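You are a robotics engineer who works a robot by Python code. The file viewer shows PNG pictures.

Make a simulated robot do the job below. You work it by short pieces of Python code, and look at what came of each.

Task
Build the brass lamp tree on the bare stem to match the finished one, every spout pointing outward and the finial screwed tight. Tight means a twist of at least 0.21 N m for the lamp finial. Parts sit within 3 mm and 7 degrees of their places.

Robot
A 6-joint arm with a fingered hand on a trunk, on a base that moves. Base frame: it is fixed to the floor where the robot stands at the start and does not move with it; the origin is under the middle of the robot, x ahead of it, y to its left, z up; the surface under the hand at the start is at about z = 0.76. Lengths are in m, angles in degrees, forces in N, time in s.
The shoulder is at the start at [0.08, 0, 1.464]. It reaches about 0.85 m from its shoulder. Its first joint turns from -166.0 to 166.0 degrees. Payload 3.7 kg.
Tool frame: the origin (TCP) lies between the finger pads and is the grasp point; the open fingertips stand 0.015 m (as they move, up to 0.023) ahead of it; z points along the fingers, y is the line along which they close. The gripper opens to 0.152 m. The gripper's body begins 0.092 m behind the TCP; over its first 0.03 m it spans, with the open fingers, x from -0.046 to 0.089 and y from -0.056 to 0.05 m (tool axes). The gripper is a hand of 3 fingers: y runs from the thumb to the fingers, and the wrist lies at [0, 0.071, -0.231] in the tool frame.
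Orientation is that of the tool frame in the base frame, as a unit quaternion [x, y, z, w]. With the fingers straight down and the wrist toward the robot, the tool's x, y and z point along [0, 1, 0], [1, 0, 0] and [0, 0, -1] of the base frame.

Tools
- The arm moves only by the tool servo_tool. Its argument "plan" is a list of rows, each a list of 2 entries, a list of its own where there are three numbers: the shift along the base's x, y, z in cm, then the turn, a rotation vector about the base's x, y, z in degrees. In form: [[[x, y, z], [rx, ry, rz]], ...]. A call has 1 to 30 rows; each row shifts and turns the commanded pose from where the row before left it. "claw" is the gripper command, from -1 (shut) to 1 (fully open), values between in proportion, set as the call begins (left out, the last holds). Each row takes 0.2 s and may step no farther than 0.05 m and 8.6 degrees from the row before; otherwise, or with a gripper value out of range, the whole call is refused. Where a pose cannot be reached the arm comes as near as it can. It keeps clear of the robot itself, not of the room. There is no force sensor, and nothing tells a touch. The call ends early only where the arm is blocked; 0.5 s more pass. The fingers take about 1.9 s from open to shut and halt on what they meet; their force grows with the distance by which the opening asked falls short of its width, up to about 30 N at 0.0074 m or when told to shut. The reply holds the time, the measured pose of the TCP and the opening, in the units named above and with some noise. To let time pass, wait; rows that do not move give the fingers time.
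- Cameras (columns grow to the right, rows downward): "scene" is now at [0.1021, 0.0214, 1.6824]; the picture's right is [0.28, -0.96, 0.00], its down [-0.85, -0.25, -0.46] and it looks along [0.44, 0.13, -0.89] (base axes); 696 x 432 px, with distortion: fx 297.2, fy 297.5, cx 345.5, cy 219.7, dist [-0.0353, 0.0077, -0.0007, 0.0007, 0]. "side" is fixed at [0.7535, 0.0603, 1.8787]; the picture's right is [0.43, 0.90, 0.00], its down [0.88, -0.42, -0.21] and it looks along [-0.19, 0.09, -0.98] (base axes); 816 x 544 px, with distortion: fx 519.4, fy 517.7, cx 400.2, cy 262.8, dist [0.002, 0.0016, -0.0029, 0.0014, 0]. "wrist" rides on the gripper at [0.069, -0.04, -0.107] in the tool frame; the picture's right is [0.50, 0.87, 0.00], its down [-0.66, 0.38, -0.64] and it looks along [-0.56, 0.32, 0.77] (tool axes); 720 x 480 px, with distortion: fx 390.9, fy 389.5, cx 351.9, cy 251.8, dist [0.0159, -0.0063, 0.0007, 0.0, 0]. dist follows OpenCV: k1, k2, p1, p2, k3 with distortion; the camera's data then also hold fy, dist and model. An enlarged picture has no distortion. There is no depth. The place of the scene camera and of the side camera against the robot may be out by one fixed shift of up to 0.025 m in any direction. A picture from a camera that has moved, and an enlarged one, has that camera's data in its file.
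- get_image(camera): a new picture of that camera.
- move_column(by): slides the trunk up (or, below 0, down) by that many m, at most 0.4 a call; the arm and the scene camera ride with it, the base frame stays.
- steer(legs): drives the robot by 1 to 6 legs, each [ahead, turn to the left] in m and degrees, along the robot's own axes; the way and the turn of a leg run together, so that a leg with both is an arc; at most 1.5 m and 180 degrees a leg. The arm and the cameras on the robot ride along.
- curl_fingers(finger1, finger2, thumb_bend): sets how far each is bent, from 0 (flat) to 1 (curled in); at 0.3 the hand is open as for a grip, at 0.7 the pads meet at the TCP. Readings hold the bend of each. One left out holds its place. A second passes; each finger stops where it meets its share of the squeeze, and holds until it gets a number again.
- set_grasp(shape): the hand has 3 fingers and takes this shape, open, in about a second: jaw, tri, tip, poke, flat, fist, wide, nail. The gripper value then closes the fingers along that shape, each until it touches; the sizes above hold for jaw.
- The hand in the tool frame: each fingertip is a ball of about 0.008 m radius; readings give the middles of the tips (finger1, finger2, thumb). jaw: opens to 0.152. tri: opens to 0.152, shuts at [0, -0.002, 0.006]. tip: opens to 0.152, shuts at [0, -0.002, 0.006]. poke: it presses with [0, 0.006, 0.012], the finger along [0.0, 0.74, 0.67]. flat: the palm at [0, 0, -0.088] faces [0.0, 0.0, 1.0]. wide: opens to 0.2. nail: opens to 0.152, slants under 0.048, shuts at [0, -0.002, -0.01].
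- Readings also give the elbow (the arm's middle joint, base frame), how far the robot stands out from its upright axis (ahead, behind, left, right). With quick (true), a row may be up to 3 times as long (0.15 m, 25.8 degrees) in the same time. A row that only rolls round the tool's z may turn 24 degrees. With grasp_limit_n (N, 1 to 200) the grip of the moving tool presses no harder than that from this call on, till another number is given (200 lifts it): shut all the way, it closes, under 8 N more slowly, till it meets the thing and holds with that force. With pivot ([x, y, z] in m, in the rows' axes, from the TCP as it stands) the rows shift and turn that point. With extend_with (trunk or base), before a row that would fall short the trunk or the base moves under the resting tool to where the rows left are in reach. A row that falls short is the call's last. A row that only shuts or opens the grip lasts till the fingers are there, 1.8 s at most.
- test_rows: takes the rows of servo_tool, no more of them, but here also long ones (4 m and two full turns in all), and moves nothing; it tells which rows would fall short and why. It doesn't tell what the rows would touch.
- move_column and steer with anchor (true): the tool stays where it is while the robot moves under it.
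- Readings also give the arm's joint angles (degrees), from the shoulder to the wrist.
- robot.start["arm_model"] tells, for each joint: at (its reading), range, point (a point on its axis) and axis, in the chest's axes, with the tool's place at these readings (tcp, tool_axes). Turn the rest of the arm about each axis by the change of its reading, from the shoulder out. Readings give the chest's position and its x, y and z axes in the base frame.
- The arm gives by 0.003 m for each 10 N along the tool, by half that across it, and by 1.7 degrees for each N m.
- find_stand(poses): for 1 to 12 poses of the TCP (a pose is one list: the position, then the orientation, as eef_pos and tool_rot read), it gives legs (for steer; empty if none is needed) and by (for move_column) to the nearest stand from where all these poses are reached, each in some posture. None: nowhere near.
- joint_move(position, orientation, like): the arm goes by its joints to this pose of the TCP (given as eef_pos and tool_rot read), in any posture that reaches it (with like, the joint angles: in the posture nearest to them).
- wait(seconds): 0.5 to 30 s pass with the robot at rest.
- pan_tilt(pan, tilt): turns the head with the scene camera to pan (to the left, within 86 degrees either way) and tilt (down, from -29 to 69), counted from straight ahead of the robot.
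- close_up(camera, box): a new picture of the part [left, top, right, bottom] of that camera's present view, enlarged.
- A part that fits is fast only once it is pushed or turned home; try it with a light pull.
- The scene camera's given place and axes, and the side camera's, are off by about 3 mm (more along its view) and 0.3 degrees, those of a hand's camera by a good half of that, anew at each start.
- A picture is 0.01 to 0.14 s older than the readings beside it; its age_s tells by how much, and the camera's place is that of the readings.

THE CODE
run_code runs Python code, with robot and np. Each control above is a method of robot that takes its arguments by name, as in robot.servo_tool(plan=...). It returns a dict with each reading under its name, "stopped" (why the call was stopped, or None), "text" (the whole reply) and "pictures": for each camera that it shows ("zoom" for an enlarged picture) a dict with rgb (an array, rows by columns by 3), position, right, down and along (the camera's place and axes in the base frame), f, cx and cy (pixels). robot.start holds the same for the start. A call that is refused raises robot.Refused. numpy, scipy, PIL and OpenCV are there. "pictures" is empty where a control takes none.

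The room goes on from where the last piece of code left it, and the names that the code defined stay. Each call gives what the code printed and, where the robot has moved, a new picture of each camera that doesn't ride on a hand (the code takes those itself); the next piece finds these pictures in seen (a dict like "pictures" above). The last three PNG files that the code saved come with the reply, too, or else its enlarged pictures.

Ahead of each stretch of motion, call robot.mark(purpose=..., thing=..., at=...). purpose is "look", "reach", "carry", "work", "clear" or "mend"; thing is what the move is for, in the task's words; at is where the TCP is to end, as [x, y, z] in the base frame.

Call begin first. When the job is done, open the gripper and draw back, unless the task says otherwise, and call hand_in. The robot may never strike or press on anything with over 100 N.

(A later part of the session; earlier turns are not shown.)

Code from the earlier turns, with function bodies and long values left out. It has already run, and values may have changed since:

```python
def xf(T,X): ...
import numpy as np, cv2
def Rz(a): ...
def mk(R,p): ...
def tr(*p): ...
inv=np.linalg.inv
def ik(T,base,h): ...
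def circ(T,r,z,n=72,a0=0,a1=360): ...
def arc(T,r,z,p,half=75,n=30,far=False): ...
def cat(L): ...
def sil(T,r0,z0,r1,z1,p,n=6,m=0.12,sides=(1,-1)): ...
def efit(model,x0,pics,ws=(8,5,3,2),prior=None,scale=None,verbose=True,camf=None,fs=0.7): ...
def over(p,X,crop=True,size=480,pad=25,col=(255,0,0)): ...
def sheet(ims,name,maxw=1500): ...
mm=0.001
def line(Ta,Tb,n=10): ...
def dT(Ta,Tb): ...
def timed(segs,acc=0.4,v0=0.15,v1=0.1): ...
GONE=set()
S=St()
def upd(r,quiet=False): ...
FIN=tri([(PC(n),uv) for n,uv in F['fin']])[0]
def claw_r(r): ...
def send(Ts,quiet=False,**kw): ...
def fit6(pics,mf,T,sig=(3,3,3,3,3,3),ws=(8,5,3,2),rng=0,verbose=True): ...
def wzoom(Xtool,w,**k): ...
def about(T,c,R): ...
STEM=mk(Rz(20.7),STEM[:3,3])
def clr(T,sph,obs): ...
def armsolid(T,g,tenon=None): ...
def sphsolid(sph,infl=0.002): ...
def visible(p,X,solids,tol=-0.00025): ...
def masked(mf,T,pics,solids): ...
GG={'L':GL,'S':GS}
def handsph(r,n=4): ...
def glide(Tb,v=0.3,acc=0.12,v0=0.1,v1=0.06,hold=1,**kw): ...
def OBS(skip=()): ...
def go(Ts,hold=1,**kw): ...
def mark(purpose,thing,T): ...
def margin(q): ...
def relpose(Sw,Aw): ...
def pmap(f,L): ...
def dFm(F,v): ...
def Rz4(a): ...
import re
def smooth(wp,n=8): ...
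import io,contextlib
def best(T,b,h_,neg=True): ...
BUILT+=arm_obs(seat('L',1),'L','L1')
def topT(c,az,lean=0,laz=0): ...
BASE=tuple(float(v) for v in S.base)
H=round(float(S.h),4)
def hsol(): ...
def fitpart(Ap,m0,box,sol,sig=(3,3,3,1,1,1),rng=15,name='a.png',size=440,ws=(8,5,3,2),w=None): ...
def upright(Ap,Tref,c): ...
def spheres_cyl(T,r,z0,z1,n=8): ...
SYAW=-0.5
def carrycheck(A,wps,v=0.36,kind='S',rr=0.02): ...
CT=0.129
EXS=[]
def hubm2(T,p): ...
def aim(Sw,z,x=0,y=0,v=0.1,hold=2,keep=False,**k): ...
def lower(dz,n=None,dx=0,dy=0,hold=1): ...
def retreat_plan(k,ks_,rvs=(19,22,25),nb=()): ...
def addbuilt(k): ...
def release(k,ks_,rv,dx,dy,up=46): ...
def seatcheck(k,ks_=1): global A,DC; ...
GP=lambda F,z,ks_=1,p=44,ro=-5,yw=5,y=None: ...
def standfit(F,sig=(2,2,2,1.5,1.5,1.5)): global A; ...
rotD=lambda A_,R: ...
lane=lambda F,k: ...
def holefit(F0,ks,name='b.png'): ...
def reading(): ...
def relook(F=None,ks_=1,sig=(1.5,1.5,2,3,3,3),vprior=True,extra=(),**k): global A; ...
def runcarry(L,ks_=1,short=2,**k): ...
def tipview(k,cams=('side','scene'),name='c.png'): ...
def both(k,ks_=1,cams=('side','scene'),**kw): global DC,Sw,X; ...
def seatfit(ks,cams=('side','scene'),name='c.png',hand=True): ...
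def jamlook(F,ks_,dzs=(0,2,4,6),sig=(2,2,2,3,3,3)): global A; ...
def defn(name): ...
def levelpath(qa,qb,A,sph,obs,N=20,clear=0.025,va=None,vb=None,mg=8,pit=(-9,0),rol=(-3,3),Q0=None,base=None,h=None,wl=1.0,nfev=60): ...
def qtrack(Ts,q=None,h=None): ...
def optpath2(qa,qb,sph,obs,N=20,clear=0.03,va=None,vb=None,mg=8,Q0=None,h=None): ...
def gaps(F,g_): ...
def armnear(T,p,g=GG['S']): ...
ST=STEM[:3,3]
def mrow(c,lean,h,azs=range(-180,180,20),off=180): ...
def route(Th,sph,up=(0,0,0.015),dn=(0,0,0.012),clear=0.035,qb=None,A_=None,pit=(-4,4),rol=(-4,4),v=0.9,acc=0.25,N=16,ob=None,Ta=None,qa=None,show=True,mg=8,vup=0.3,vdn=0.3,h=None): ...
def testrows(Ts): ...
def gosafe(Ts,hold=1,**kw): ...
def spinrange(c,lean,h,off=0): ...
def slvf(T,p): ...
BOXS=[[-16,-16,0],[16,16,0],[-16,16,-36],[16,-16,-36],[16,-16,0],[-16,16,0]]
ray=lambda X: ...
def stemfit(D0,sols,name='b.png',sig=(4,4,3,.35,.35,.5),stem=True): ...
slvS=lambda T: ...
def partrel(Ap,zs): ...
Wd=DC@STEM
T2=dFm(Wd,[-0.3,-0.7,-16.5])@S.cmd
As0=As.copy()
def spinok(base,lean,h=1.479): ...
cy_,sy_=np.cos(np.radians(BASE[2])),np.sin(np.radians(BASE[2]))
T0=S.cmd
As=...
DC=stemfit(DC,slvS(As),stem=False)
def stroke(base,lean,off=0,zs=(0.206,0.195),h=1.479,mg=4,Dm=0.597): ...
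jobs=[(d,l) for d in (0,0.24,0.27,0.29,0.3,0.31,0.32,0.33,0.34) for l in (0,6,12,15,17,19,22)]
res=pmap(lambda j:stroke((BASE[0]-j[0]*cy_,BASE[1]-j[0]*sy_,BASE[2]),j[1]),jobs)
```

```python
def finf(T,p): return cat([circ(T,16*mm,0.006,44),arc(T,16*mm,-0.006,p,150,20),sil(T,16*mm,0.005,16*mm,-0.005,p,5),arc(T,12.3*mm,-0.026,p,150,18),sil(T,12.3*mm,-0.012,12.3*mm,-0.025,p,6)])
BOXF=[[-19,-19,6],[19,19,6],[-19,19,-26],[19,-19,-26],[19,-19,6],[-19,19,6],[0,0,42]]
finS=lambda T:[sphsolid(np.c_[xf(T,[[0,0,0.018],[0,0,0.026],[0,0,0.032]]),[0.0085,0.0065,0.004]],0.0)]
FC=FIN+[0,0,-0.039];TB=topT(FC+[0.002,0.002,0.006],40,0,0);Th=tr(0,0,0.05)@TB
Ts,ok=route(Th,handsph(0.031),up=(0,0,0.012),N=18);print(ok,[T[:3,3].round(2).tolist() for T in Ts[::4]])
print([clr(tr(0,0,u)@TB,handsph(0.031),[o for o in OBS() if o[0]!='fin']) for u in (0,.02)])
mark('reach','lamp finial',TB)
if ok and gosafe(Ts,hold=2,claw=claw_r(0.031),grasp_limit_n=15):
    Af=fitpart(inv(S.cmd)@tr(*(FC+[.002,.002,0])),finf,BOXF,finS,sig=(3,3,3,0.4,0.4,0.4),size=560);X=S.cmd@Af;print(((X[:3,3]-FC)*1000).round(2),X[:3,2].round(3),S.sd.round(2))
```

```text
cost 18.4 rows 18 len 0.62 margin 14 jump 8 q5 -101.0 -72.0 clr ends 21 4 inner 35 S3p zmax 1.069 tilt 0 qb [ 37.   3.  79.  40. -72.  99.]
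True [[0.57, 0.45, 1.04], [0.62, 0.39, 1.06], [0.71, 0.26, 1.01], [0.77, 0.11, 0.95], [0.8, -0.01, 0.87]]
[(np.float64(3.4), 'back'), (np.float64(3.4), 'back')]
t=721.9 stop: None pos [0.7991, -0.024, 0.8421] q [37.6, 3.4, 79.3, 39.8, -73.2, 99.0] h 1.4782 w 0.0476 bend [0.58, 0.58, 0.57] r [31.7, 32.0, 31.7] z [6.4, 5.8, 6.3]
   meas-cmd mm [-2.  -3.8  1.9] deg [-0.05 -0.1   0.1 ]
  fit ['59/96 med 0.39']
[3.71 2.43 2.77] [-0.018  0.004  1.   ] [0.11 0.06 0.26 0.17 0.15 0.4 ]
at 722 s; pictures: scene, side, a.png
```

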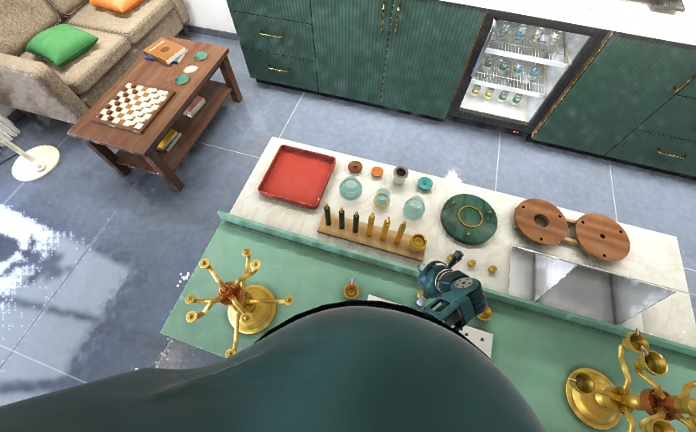

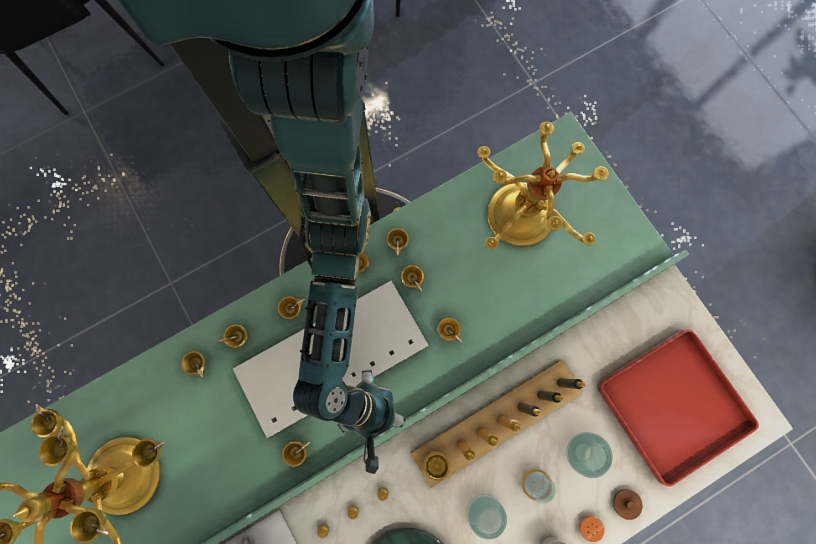

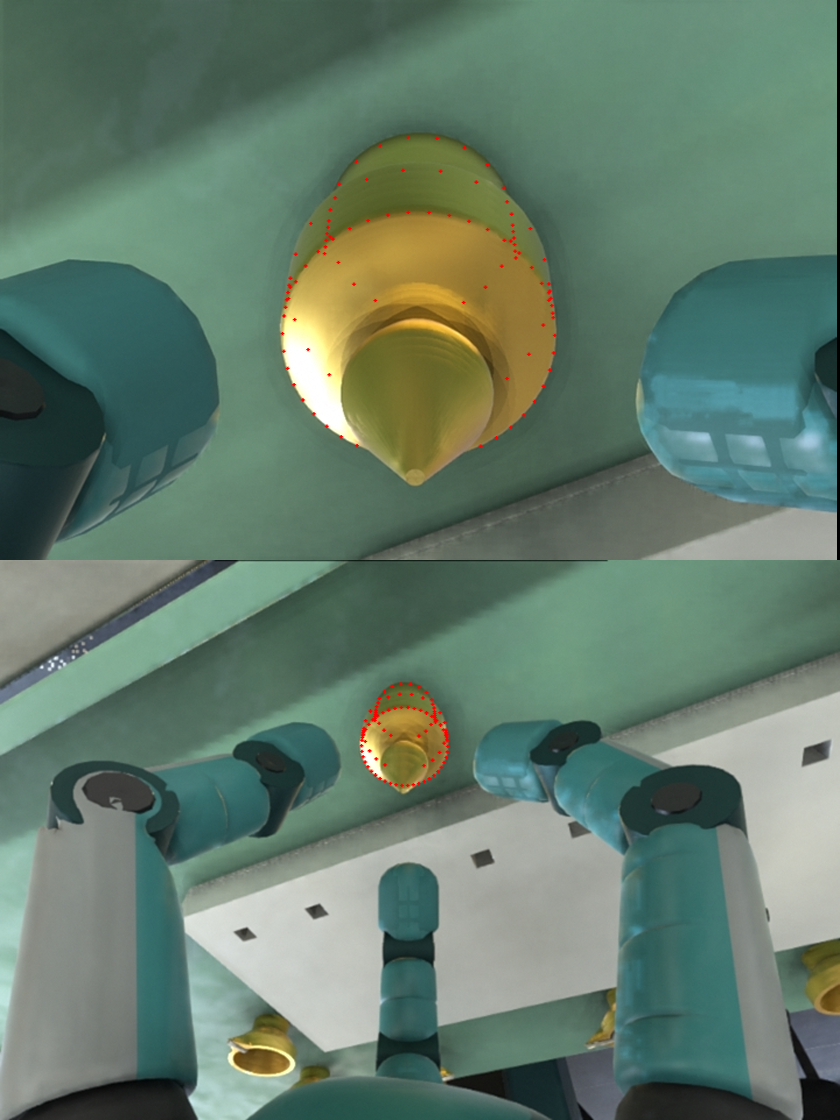

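```python
FP=np.array([-7.5,8.3,21,0.9,38.6])
def finf(T,p,g=None):
    g=(FP if g is None else g)*mm
    return cat([circ(T,16*mm,0.006,44),arc(T,16*mm,g[0],p,100,16),sil(T,16*mm,0.005,16*mm,-0.005,p,5),arc(T,12.3*mm,-0.026,p,90,16),sil(T,g[1]*0.85+g[3]*0.15,g[2]*0.85+g[4]*0.15,g[3]*0.85+g[1]*0.15,g[4]*0.85+g[2]*0.15,p,10),circ(T,g[3],g[4],8)])
finS=lambda T:[sphsolid(np.c_[xf(T,[[0,0,0.0195],[0,0,0.026]]),[0.0072,0.0045]],0.0)]
z=S.zz[0];A0=inv(S.cmd)@tr(*X[:3,3])
try:
    mk_=visible(z,finf(A0,z)[0],[hsol()]+finS(A0));mk_[-28:]=True
    x,sd=efit(lambda x,p:tuple(a[mk_] for a in finf(A0@tr(*(x[:3]*mm)),p,x[3:])),np.r_[0,0,0,FP],[z],ws=(14,8,5,3,2),prior=[1,1,1,2,2,.01,.3,1.5]);print(x.round(2),sd.round(2));FP=x[3:];Af=A0@tr(*(x[:3]*mm))
    sheet([over(z,finf(Af,z)[0],crop=False,size=500)],'b.png')
except Exception as e: print('ERR',e)
X=S.cmd@Af;p_=X[:3,3];d_=ray(p_);c0_=p_+d_*((FC[2]+0.0012-p_[2])/d_[2]);print((c0_-FC)*1000)
print([clr(tr(0,0,u)@TB,handsph(0.031),[o for o in OBS() if o[0] not in('fin','back')]) for u in (0,.02)],[o for o in OBS() if o[0] in('back','lip')])
```

```text
fit ['95/111 med 0.26']
[ 0.93 -0.34  1.36 -7.06  7.95 21.    0.15 37.51] [0.1  0.04 0.22 0.33 0.1  0.01 0.06 0.15]
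[3.3111 2.5907 1.2   ]
[(np.float64(4.2), 'rack'), (np.float64(18.1), 'rack')] [('lip', 'b', array([[ 0.9966, -0.0819,  0.    ,  0.865 ],
       [ 0.0819,  0.9966,  0.    ,  0.    ],
       [ 0.    ,  0.    ,  1.    ,  0.76  ],
       [ 0.    ,  0.    ,  0.    ,  1.    ]]), array([0.008, 0.75 , 0.044])), ('back', 'b', array([[ 0.9968, -0.0802,  0.    ,  1.19  ],
       [ 0.0802,  0.9968,  0.    ,  0.    ],
       [ 0.    ,  0.    ,  1.    ,  0.76  ],
       [ 0.    ,  0.    ,  0.    ,  1.    ]]), array([0.29, 0.75, 0.19]))]
at 722 s; pictures: b.png
```

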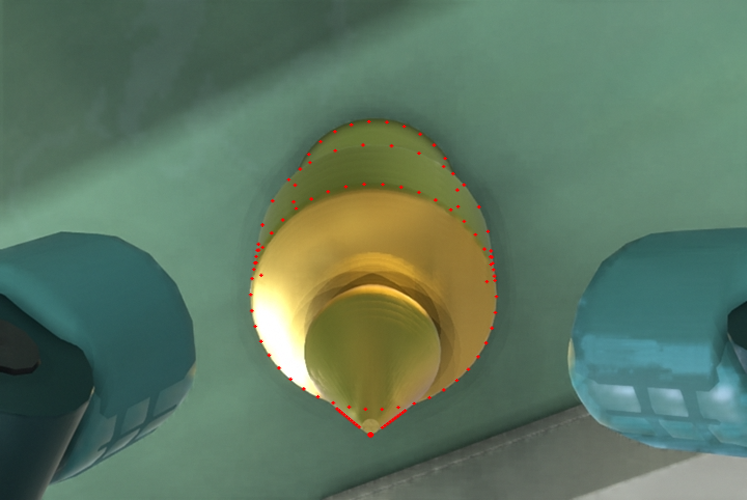

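```python
def finf(T,p): return cat([circ(T,16*mm,0.006,44),arc(T,16*mm,-0.0075,p,100,14),sil(T,16*mm,0.005,16*mm,-0.005,p,5),arc(T,12.3*mm,-0.026,p,90,16)])
finS=lambda T:[sphsolid(np.c_[xf(T,[[0,0,0.0195],[0,0,0.026],[0,0,0.032]]),[0.0085,0.0062,0.0035]],0.0)]
R_=TB[:3,:3];c0_=FC+[0.0031,0.0026,-0.0008];TB2=mk(R_,c0_-R_@[0.0007,0,0.006])
send(timed([(smooth([S.cmd,tr(0,0,0.03)@TB2,TB2],6),0.3)],acc=0.08,v0=0.08,v1=0.05)+[TB2])
Af=fitpart(inv(S.cmd)@tr(*(c0_+[0,0,.002])),finf,BOXF,finS,sig=(2,2,2,0.4,0.4,0.4),rng=8);c_=Af[:3,3]*1000;print('band centre in tool',c_.round(2))
dv=np.array([c_[0]-1.2,c_[1]+0.2,c_[2]-4.6])
if np.abs(dv).max()<4:
    T1=S.cmd@tr(*(dv*mm*0.8)) if np.abs(dv).max()>1.0 else S.cmd;Af=inv(T1)@S.cmd@Af
    send([S.cmd,T1]+[T1]*4,claw=-1);Af=fitpart(Af,finf,BOXF,finS,sig=(2,2,2,1.5,1.5,0.4),rng=8);print('band centre in tool',(Af[:3,3]*1000).round(2),(S.cmd@Af)[:3,2].round(3))
```

```text
t=723.4 stop: None pos [0.8003, -0.0219, 0.79] q [37.1, 7.1, 62.8, 43.1, -63.3, 90.2] h 1.4782 w 0.0476 bend [0.58, 0.58, 0.57] r [31.7, 32.0, 31.7] z [6.4, 5.8, 6.3]
   meas-cmd mm [-1.4 -2.8  0.6] deg [ 0.  -0.   0.1]
  fit ['68/75 med 0.63']
band centre in tool [2.32 0.52 3.88]
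t=724.9 stop: None pos [0.8006, -0.0231, 0.7906] q [37.4, 7.2, 62.6, 43.2, -63.5, 89.9] h 1.4781 w 0.0305 bend [0.64, 0.63, 0.62] r [20.5, 22.9, 21.9] z [5.7, 5.7, 6.1]
   meas-cmd mm [-1.3 -3.   0.6] deg [ 0.  -0.   0.1]
  fit ['58/58 med 0.40']
band centre in tool [ 0.99 -0.74  2.33] [-0.041  0.013  0.999]
at 725 s; pictures: scene, side, a.png
```

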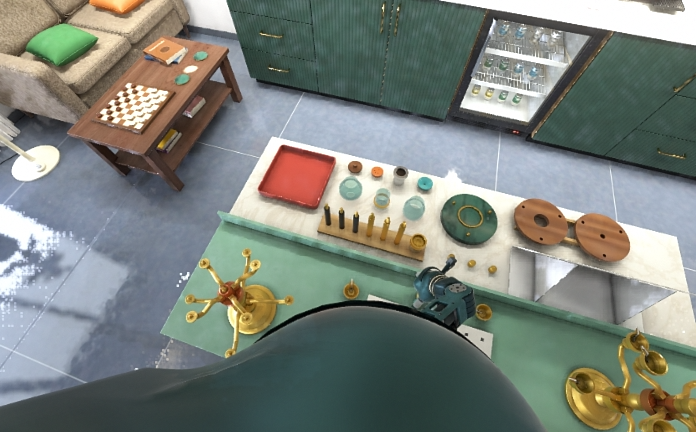

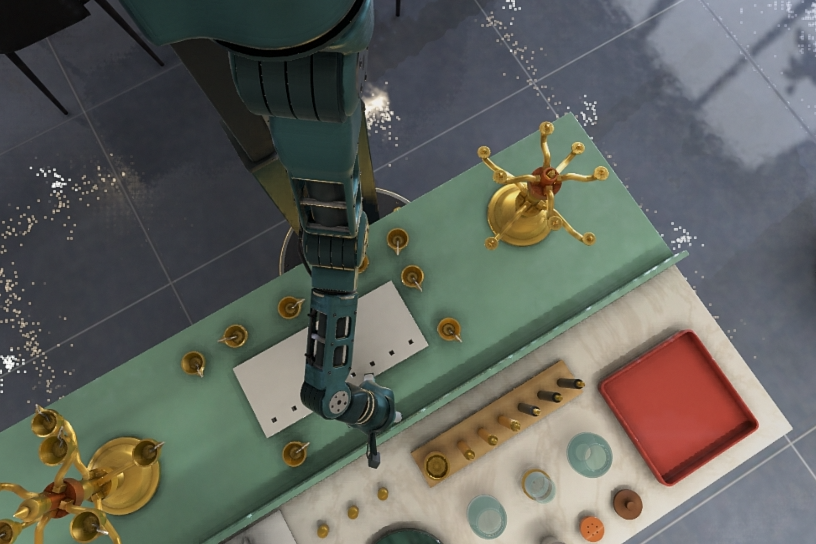

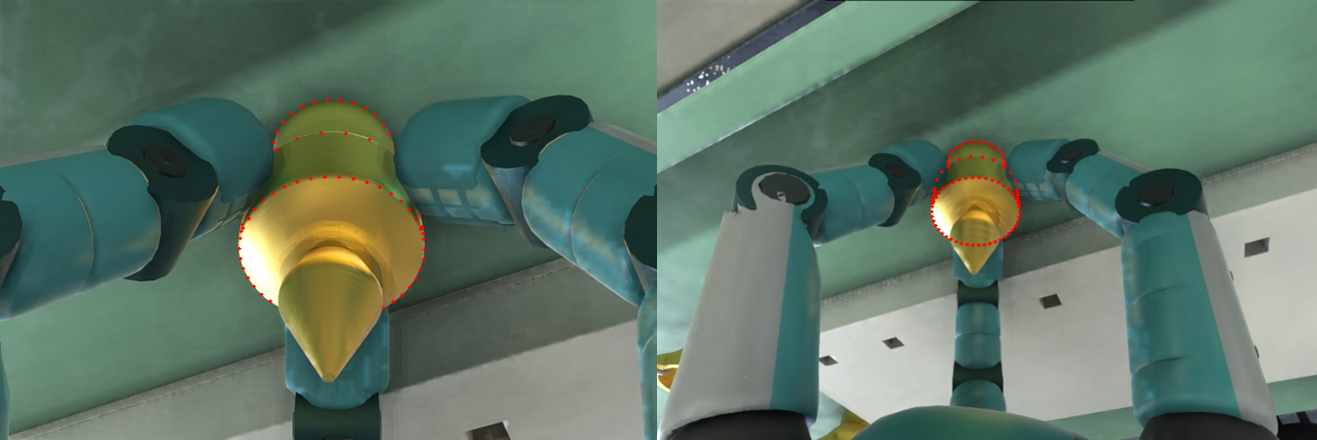

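```python
FP=np.array([-7.5,-26.,12.3,38.6,7.9])
def finf(T,p,g=None):
    g=(FP if g is None else g)*mm;r1=0.0011
    return cat([circ(T,16*mm,0.006,44),arc(T,16*mm,g[0],p,80,12),arc(T,g[2],g[1],p,130,20),sil(T,g[4]*0.75+r1*0.25,0.021*0.75+g[3]*0.25,r1*0.9+g[4]*0.1,g[3]*0.9+0.0021,p,10)])
finS=lambda T:[sphsolid(np.c_[xf(T,[[0,0,0.0195]]),[0.0076]],0.0)]
z=S.zz[0];A0=inv(S.cmd)@tr(*(S.cmd@Af)[:3,3])
mk_=visible(z,finf(A0,z)[0],[hsol()]+finS(A0)+[sphsolid(np.c_[xf(A0,[[0,0,0.026],[0,0,.031]]),[0.0058,.0035]],0.0)]);mk_[-20:]=True
x,sd=efit(lambda x,p:tuple(a[mk_] for a in finf(A0@tr(*(x[:3]*mm)),p,x[3:])),np.r_[0,0,0,FP],[z],ws=(12,8,5,3,2),prior=[1,1,1,2,2,.2,1.5,.5]);print(x.round(2),sd.round(2));FP=x[3:];Af=A0@tr(*(x[:3]*mm))
sheet([over(z,finf(Af,z)[0][mk_],crop=False,size=500)],'b.png');print(Af[:3,3]*1000)
def finfit(Af,sig=(2,2,2,1.5,1.5,0.4),name='a.png',rng=6,size=420):
    w=robot.get_image(camera='wrist')['pictures']['wrist'];zz=[wzoom(xf(Af,np.array(BOXF)*mm),w)];S.zz=zz
    for it in range(2):
        k_=visible(zz[0],finf(Af,zz[0])[0],[hsol()]+finS(Af)+[sphsolid(np.c_[xf(Af,[[0,0,0.026],[0,0,.031]]),[0.0058,.0035]],0.0)]);k_[-20:]=True
        mf=lambda T,p:tuple(a[k_] for a in finf(T,p));Af,sd=fit6(zz,mf,Af,sig=sig,rng=rng if it==0 else 0,ws=(8,5,3,2) if it==0 else (3,2),verbose=it==1)
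    if name: S.im=over(zz[0],mf(Af,zz[0])[0],crop=False,size=size);sheet([S.im],name)
    S.sd=sd;return Af
GONE.add('fin');Tp=upright(Af,topT([0,0,0],138,0,0),np.r_[ST[:2]+[0.003,0.002],ST[2]+0.1773+0.026+0.005])
mark('carry','lamp finial',tr(0,0,-0.008)@Tp)
glide(tr(-0.003,0,0.03)@S.cmd,v=0.3,acc=0.08,v0=0.06,v1=0.1,hold=0);Af0=Af.copy();Af=finfit(Af);print(relpose(Af0,Af).round(2))
Tp=upright(Af,topT([0,0,0],138,0,0),np.r_[ST[:2]+[0.003,0.002],ST[2]+0.1773+0.026+0.005]);sph=np.r_[handsph(0.024),np.c_[xf(Af,[[0,0,0],[0,0,-0.015]]),[0.018,0.0155]]]
print(best(Tp,BASE,H));Ts,ok=route(Tp,sph,up=(-0.004,0,0.012),dn=(0,0,0.008),N=18,v=0.8,mg=6);print(ok,[T[:3,3].round(2).tolist() for T in Ts[::4]])
```

```text
fit ['72/76 med 0.33']
[ -0.94   0.54  -0.97  -8.33 -28.6   12.51  35.39   7.77] [0.19 0.08 0.29 0.22 0.38 0.12 0.26 0.14]
[-0.0272 -0.3637  3.2971]
t=726.2 stop: None pos [0.7971, -0.0228, 0.8207] q [37.7, 4.2, 73.7, 40.8, -69.5, 95.6] h 1.4781 w 0.0301 bend [0.64, 0.63, 0.62] r [20.5, 22.9, 21.7] z [5.7, 5.7, 6.4]
   meas-cmd mm [-1.8 -2.7  0.7] deg [ 0.  -0.   0.1]
  fit ['62/75 med 0.26']
[-0.13 -0.03 -0.09 -0.1   0.01 -0.  ]
(np.float64(7.6087658146263095), array([ -60.2419,   12.5858,  113.8052,   40.0659, -107.3912,  126.515 ]))
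cost 19.1 rows 19 len 0.62 margin 6 jump 9 q5 -109.0 -69.0 clr ends 6 3 inner 33 back zmax 1.074 tilt 0 qb [ -60.   13.  114.   40. -107.  127.]
True [[0.8, -0.02, 0.82], [0.77, 0.04, 0.9], [0.73, 0.17, 0.97], [0.68, 0.29, 1.02], [0.6, 0.42, 1.07]]
at 726 s; pictures: scene, side, b.png, a.png
```

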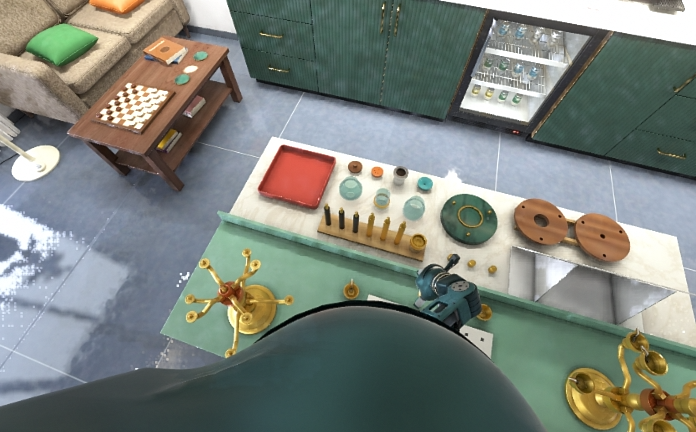

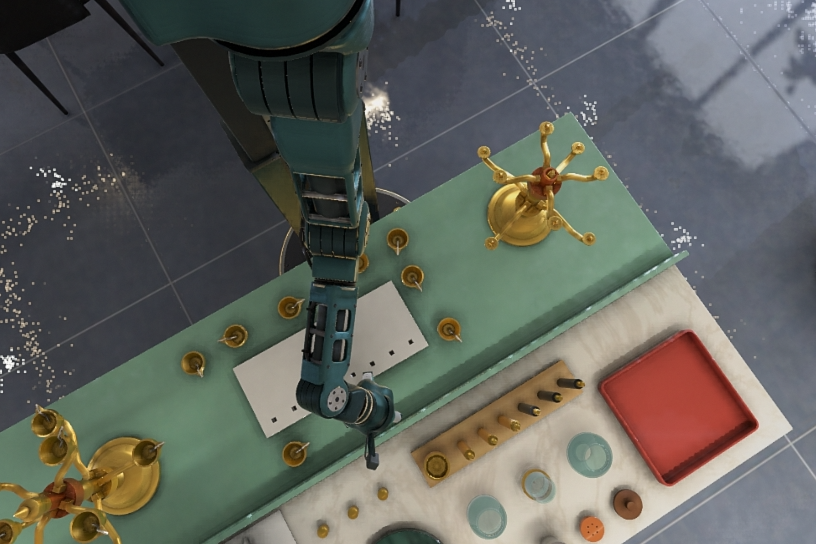

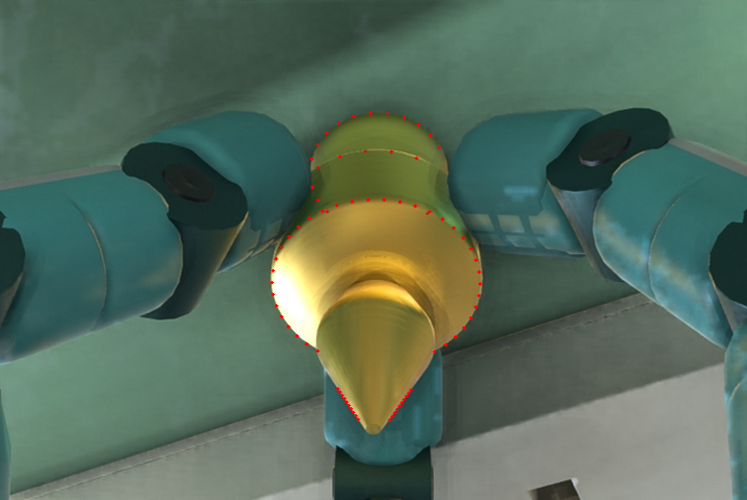

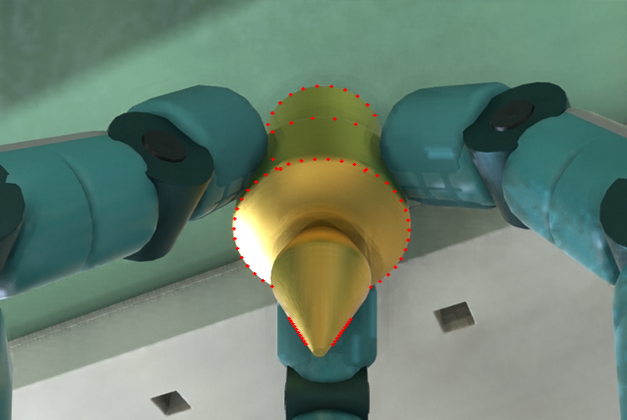

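```python
FOOT=FP[1]*mm
Tp=upright(Af,topT([0,0,0],136,0,0),np.r_[ST[:2]+[0.003,0.002],ST[2]+0.1773-FOOT+0.005])
Ts,ok=route(Tp,sph,up=(-0.004,0,0.012),dn=(0,0,0.008),N=18,v=0.75,mg=6)
def treem(T,p,stud=True):
    L=[hubm2(T@tr(0,0,CT)@Rz4(SYAW),p),circ(T,12.45*mm,0.165,40),sil(T,12.45*mm,0.163,12.45*mm,0.143,p,8)]
    return cat(L)
def topfit(D0,sols,name='b.png',sig=(4,4,3,.35,.35,.5),size=480):
    Ti=inv(S.cmd);w=robot.get_image(camera='wrist')['pictures']['wrist'];T0=Ti@D0@STEM
    zz=[wzoom(xf(T0,np.array([[-.03,-.03,CT],[.03,.03,CT],[-.03,.03,CT],[.03,-.03,CT],[0.02,0,CT-.026],[0,.02,CT-.026],[-.02,0,CT-.026],[0,-.02,CT-.026],[0,0,0.19]])),w)];res=[]
    for d in ((0,0,0),(2,0,0),(-2,0,0),(0,2,0),(0,-2,0)):
        T1=Ti@tr(*np.array(d)*mm)@D0@STEM;b=io.StringIO()
        with contextlib.redirect_stdout(b):
            for it in range(2):
                so=[hsol(),sphsolid(spheres_cyl(T1,0.0115,CT+0.008,0.153,6),0.0)]+sols+[armsolid(T1@inv(STEM)@T_,GG[k_]) for T_,k_ in EXS]
                mf=masked(treem,T1,zz,so);Tc=T1@tr(0,0,0.15);Tc,sd=fit6(zz,lambda T,p:mf(T@tr(0,0,-0.15),p),Tc,sig=sig,rng=12 if it==0 else 0,ws=(10,6,3,2) if it==0 else (3,2),verbose=it==1);T1=Tc@tr(0,0,-0.15)
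        n=re.findall(r'(\d+)/(\d+) med ([\d.]+)',b.getvalue());res.append((int(n[0][0])/int(n[0][1])-0.1*float(n[0][2]),T1,sd,mf,n[0]))
    res.sort(key=lambda a:-a[0]);_,T1,sd,mf,n=res[0];S.okh=res[0][0];S.zt=zz[0]
    if name: sheet([over(zz[0],mf(T1,zz[0])[0],crop=False,size=size)],name)
    W=S.cmd@T1;print(round(S.okh,2),n,'top shift',((xf(W,[0,0,.164])-xf(STEM,[0,0,.164]))[0]*1000).round(2),dT(STEM,W)[1].round(2),'sd',sd.round(2));return W@inv(STEM)
finB=lambda T:[sphsolid(np.c_[xf(T,[[0,0,0],[0,0,-0.004],[0,0,-0.012],[0,0,-0.017],[0,0,-.021]]),[0.0175,0.017,0.0135,0.0138,0.0142]],0.0)]
if ok and gosafe(Ts,hold=2):
    Af0=Af.copy();Af=finfit(Af);print(relpose(Af0,Af).round(2));DC=topfit(tr(.003,.002,-.002),finB(Af));X=partrel(Af,(FOOT,0))
```

```text
cost 19.2 rows 20 len 0.62 margin 6 jump 8 q5 -109.0 -69.0 clr ends 6 5 inner 33 back zmax 1.077 tilt 0 qb [ -60.   12.  115.   39. -107.  128.]
t=731.1 stop: None pos [0.5701, 0.4506, 1.0542] q [-60.2, 12.2, 115.6, 39.7, -107.4, 128.8] h 1.4789 w 0.0301 bend [0.64, 0.63, 0.62] r [20.5, 21.8, 22.3] z [5.7, 4.7, 5.0]
   meas-cmd mm [-1.4 -2.8  1.4] deg [ 0.12  0.2  -0.1 ]
  fit ['73/77 med 0.47']
[ 1.34 -0.75  1.23  0.74  0.88  0.  ]
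0.84 ('128', '146', '0.35') top shift [ 2.68  1.67 -3.43] [ 0.69 -0.4   0.  ] sd [0.06 0.08 0.22 0.11 0.1  0.5 ]
part in stem [[1.26, 1.18, 186.94], [2.04, 1.76, 215.53]] tilt [1.56 1.17]
at 731 s; pictures: scene, side, a.png, b.png
```

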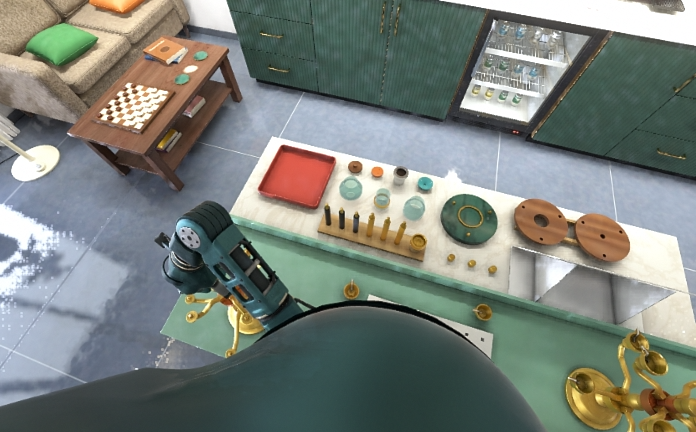

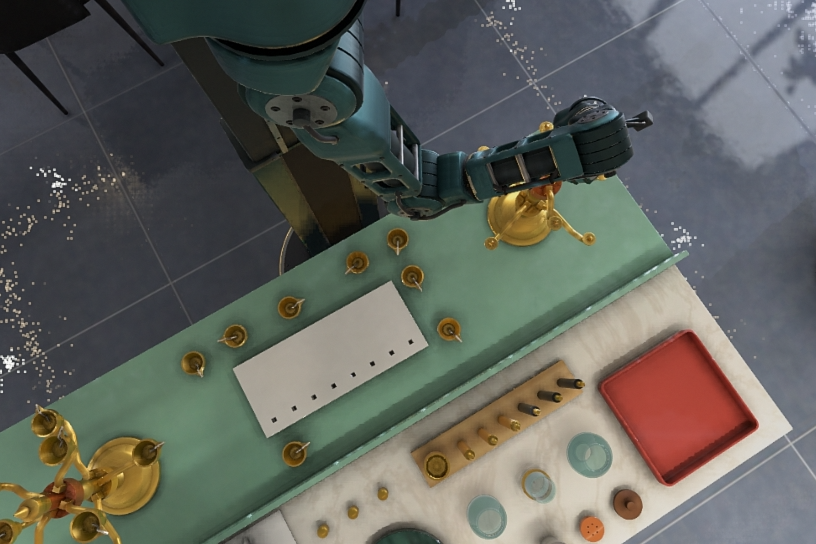

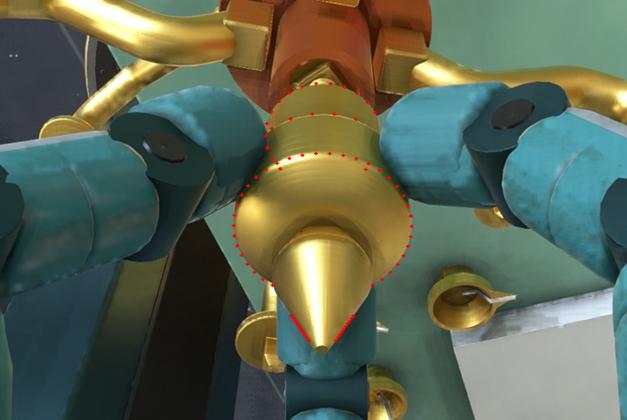

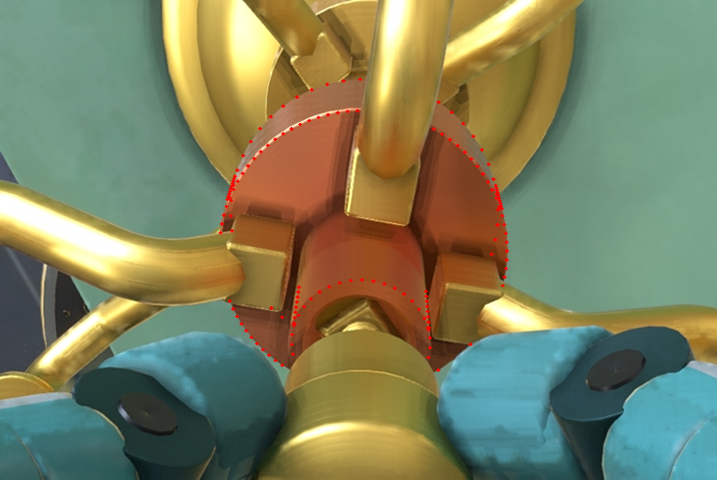

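```python
Am_=Af0.copy();Am_[:3,3]=0.65*Af0[:3,3]+0.35*Af[:3,3];X=partrel(Am_,(FOOT,0));b_=xf(X,[0,0,FOOT])[0]*1000
Wd=DC@STEM;T1=dFm(Wd,[-b_[0],-b_[1],179.5-b_[2]])@S.cmd
r=go(line(S.cmd,T1,3),hold=2)
Af=finfit(Am_);print(relpose(Af0,Af).round(2));DC=topfit(DC,finB(Af));X=partrel(Af,(FOOT,0));X=partrel(Am_,(FOOT,0))
```

```text
part in stem [[1.03, 0.78, 186.14], [1.33, 1.03, 214.74]] tilt [0.62 0.51]
t=732.6 stop: None pos [0.569, 0.4503, 1.0486] q [-60.2, 11.5, 114.9, 39.4, -106.3, 127.9] h 1.4789 w 0.0299 bend [0.64, 0.63, 0.62] r [20.5, 21.8, 22.3] z [5.7, 4.7, 5.0]
   meas-cmd mm [-1.9 -2.1  2.4] deg [ 0.12  0.2  -0.1 ]
  fit ['72/77 med 0.47']
[ 1.37 -0.75  1.28  0.79  0.93  0.  ]
0.8 ('119', '141', '0.41') top shift [ 2.44  1.98 -3.53] [ 0.7  -0.35  0.  ] sd [0.06 0.08 0.25 0.12 0.11 0.5 ]
part in stem [[0.32, 0.04, 180.46], [1.11, 0.66, 209.04]] tilt [1.58 1.23]
part in stem [[0.11, -0.36, 179.61], [0.4, -0.1, 208.21]] tilt [0.58 0.53]
at 733 s; pictures: scene, side, a.png, b.png
```

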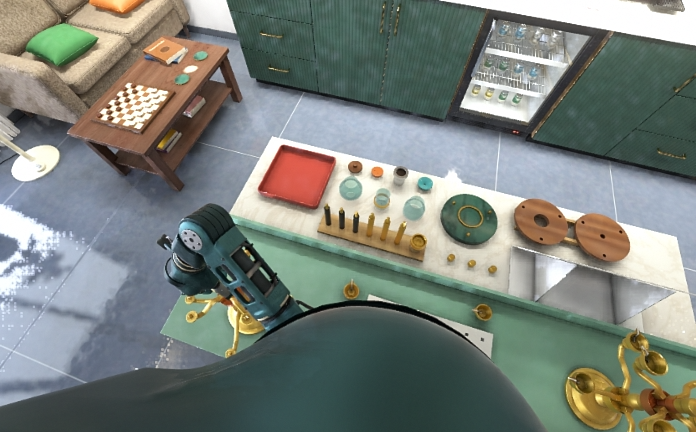

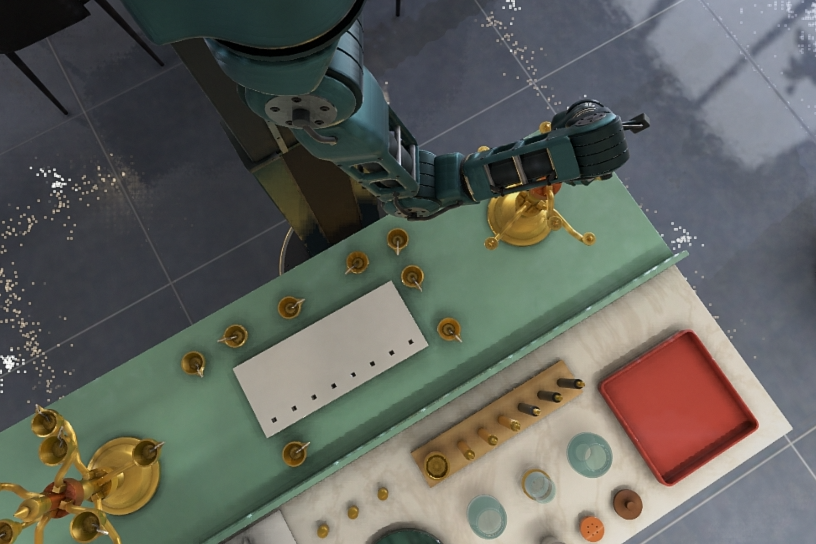

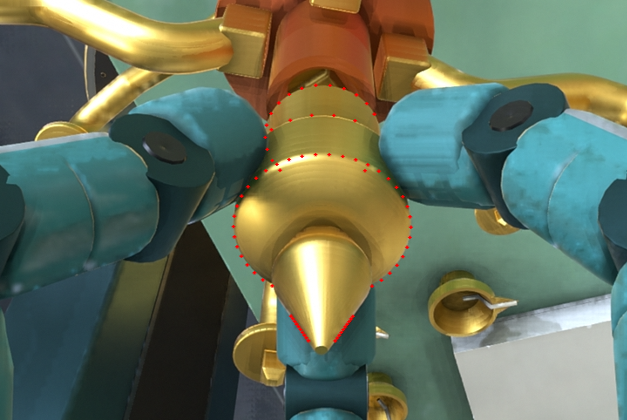

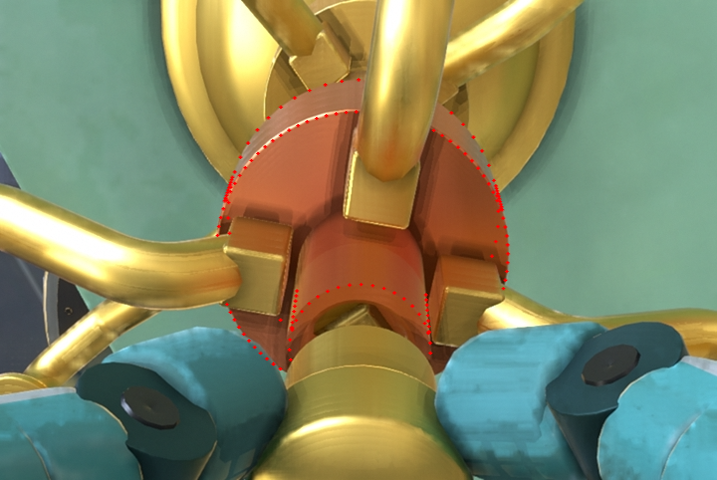

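```python
def meas(n=4):
    P_=[]
    for i in range(n):
        r=robot.get_image(camera='wrist');upd(r,True);P_.append(dT(S.cmd,S.T)[0]*1000)
    return np.mean(P_,0)
r=go(line(S.cmd,tr(0,0,-0.0055)@S.cmd,3),hold=1)
Af=finfit(Am_);print(relpose(Af0,Af).round(2));DC=topfit(DC,finB(Af));X=partrel(Af,(FOOT,0))
```

```text
t=733.9 stop: None pos [0.5689, 0.4514, 1.0422] q [-60.2, 11.1, 114.1, 39.2, -105.2, 127.0] h 1.4788 w 0.0299 bend [0.64, 0.63, 0.62] r [20.5, 21.8, 22.3] z [5.7, 4.7, 5.0]
   meas-cmd mm [-2.  -1.   1.5] deg [0.12 0.2  0.05]
  fit ['73/78 med 0.36']
[ 1.66 -0.9   1.56  1.28  0.26  0.  ]
0.84 ('110', '125', '0.37') top shift [ 1.84  0.41 -2.97] [ 0.66 -0.48  0.  ] sd [0.08 0.11 0.35 0.12 0.1  0.5 ]
part in stem [[1.45, 1.85, 174.65], [2.45, 2.04, 203.23]] tilt [1.99 0.37]
at 734 s; pictures: scene, side, a.png, b.png
```

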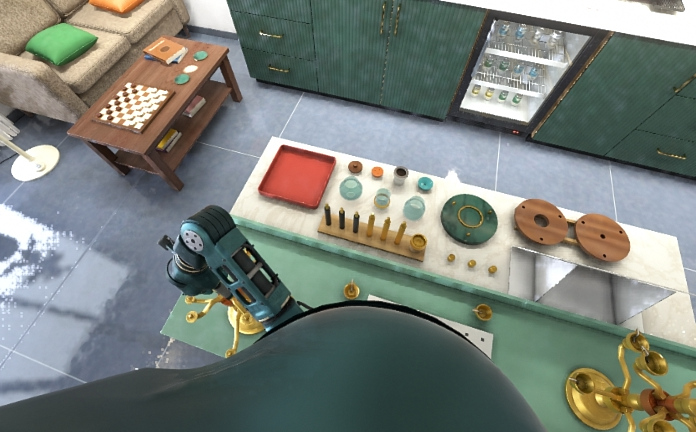

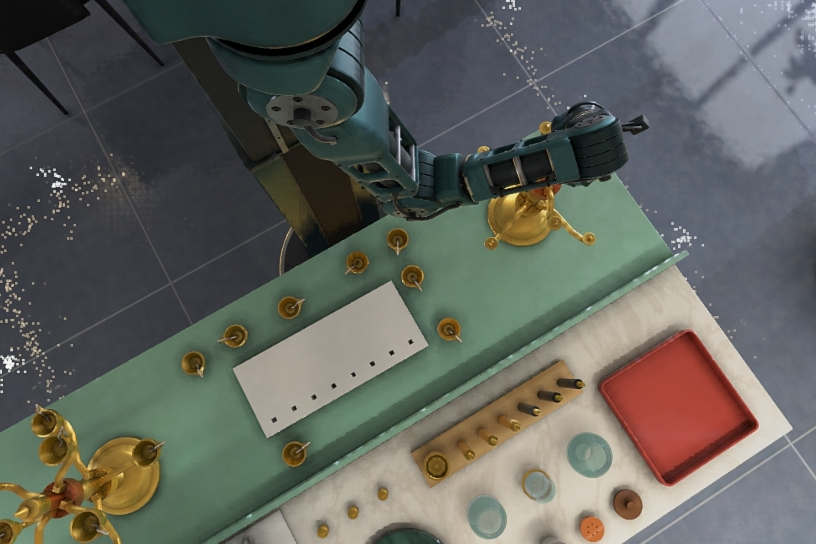

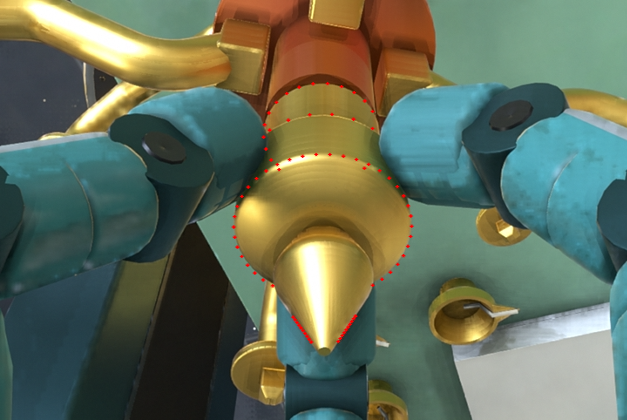

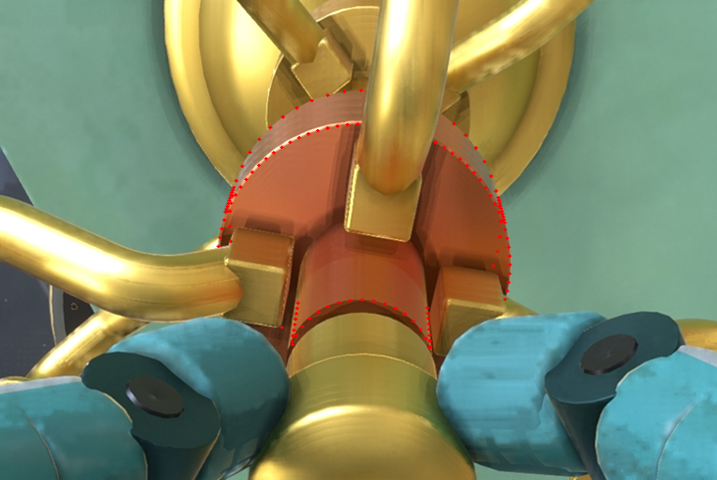

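```python
Wd=DC@STEM;r=go([S.cmd,dFm(Wd,[-0.8,-1.0,-1])@S.cmd,dFm(Wd,[-0.8,-1.0,-3])@S.cmd],hold=1)
Af=finfit(Am_);print(relpose(Af0,Af).round(2));DC=topfit(DC,finB(Af));X=partrel(Af,(FOOT,0));X=partrel(Am_,(FOOT,0))
```

```text
t=735.0 stop: None pos [0.5688, 0.4517, 1.041] q [-60.3, 10.8, 114.2, 39.0, -104.9, 126.9] h 1.4791 w 0.0299 bend [0.64, 0.63, 0.62] r [20.5, 21.8, 22.3] z [5.7, 4.7, 5.0]
   meas-cmd mm [-1.7  0.5  3.4] deg [ 0.21 -0.01 -0.1 ]
  fit ['71/77 med 0.39']
[ 1.82 -0.88  1.29  0.57  1.15  0.  ]
0.87 ('112', '123', '0.41') top shift [ 1.74 -1.   -4.2 ] [ 0.35 -0.37  0.  ] sd [0.08 0.11 0.34 0.12 0.1  0.5 ]
part in stem [[1.48, 1.76, 172.61], [2.14, 2.34, 201.2]] tilt [1.32 1.16]
part in stem [[0.96, 1.08, 171.74], [1.2, 1.18, 200.35]] tilt [0.47 0.2 ]
at 735 s; pictures: scene, side, a.png, b.png
```

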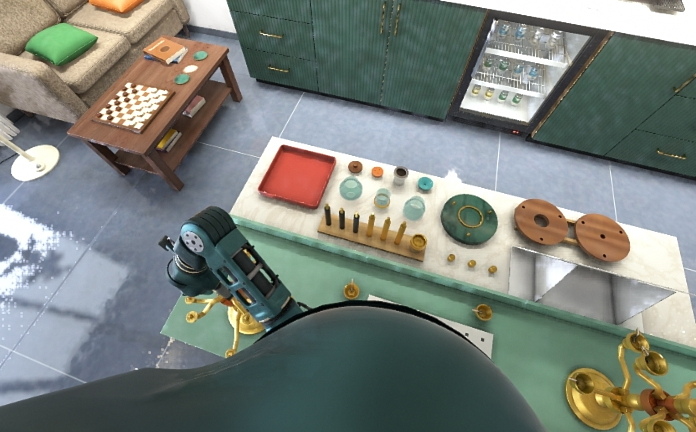

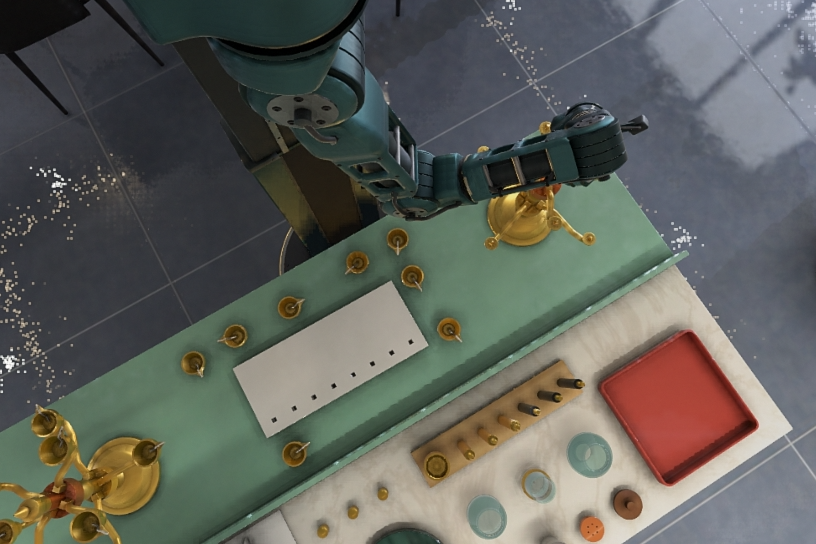

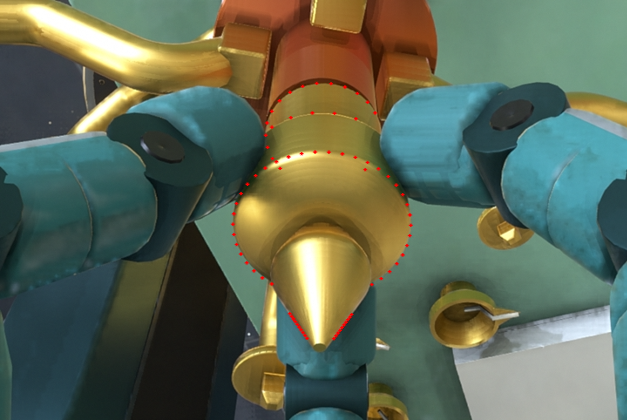

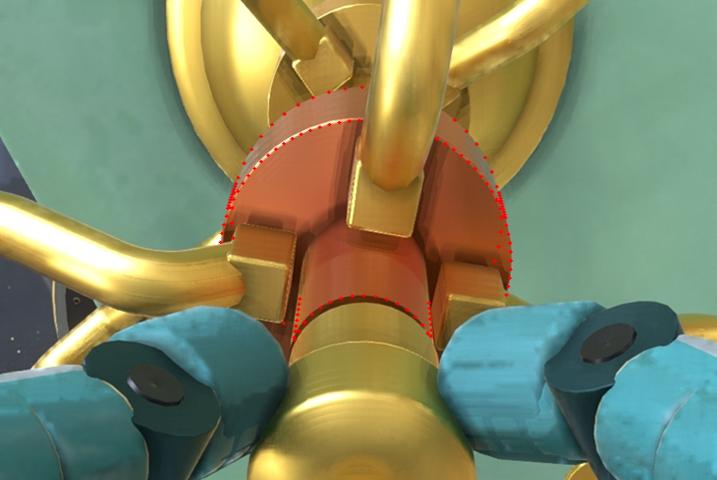

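```python
AXC=np.array([0.5703,0.4524]);mark('work','lamp finial',topT(np.r_[AXC,1.034],88,0,0))
def rollrows(a0,a1,z0,z1,step=13.0):
    n=max(3,int(np.ceil(abs(a1-a0)/step*1.35)));u=np.linspace(0,1,n+1);u=0.55*u+0.45*(3*u**2-2*u**3)
    return [topT(np.r_[AXC,z0+(z1-z0)*v],a0+(a1-a0)*v,0,0) for v in u]
T0=tr(0.0002,0.0018,0)@S.cmd;pv=np.r_[AXC,1.03];az0=np.degrees(np.arctan2(-T0[1,1],-T0[0,1]));print(az0,T0[:3,3])
Ts=[S.cmd]+[tr(0,0,-0.0003*v)@about(T0,pv,Rz(-(az0-88)*v)) for v in (0.08,0.22,0.38,0.54,0.70,0.85,0.95,1)]
print(testrows(Ts));r=send(Ts+[Ts[-1]])
Af=finfit(Am_);print(relpose(Af0,Af).round(2))
ZF=1.0393
Ts=[S.cmd,S.cmd,topT(np.r_[AXC,ZF],92,0,0)]+[topT(np.r_[AXC,ZF],a,0,0) for a in (100,108.4,116.8,125.2,133.6,141,146,148,148)];print(testrows(Ts))
```

```text
135.9999529390445 [0.5707 0.453  1.0376]
(True, 'every row is in reach')
t=737.3 stop: None pos [0.5687, 0.4512, 1.0408] q [-68.0, 5.0, 121.9, 9.8, -87.8, 168.2] h 1.4786 w 0.0299 bend [0.64, 0.63, 0.62] r [20.5, 21.8, 22.3] z [5.7, 4.7, 5.0]
   meas-cmd mm [-2.3 -1.3  3.5] deg [0.15 0.04 0.28]
  fit ['66/77 med 0.37']
[ 0.68 -0.29  0.08 -0.02  0.03 -0.  ]
(True, 'every row is in reach')
at 737 s; pictures: scene, side, a.png
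```

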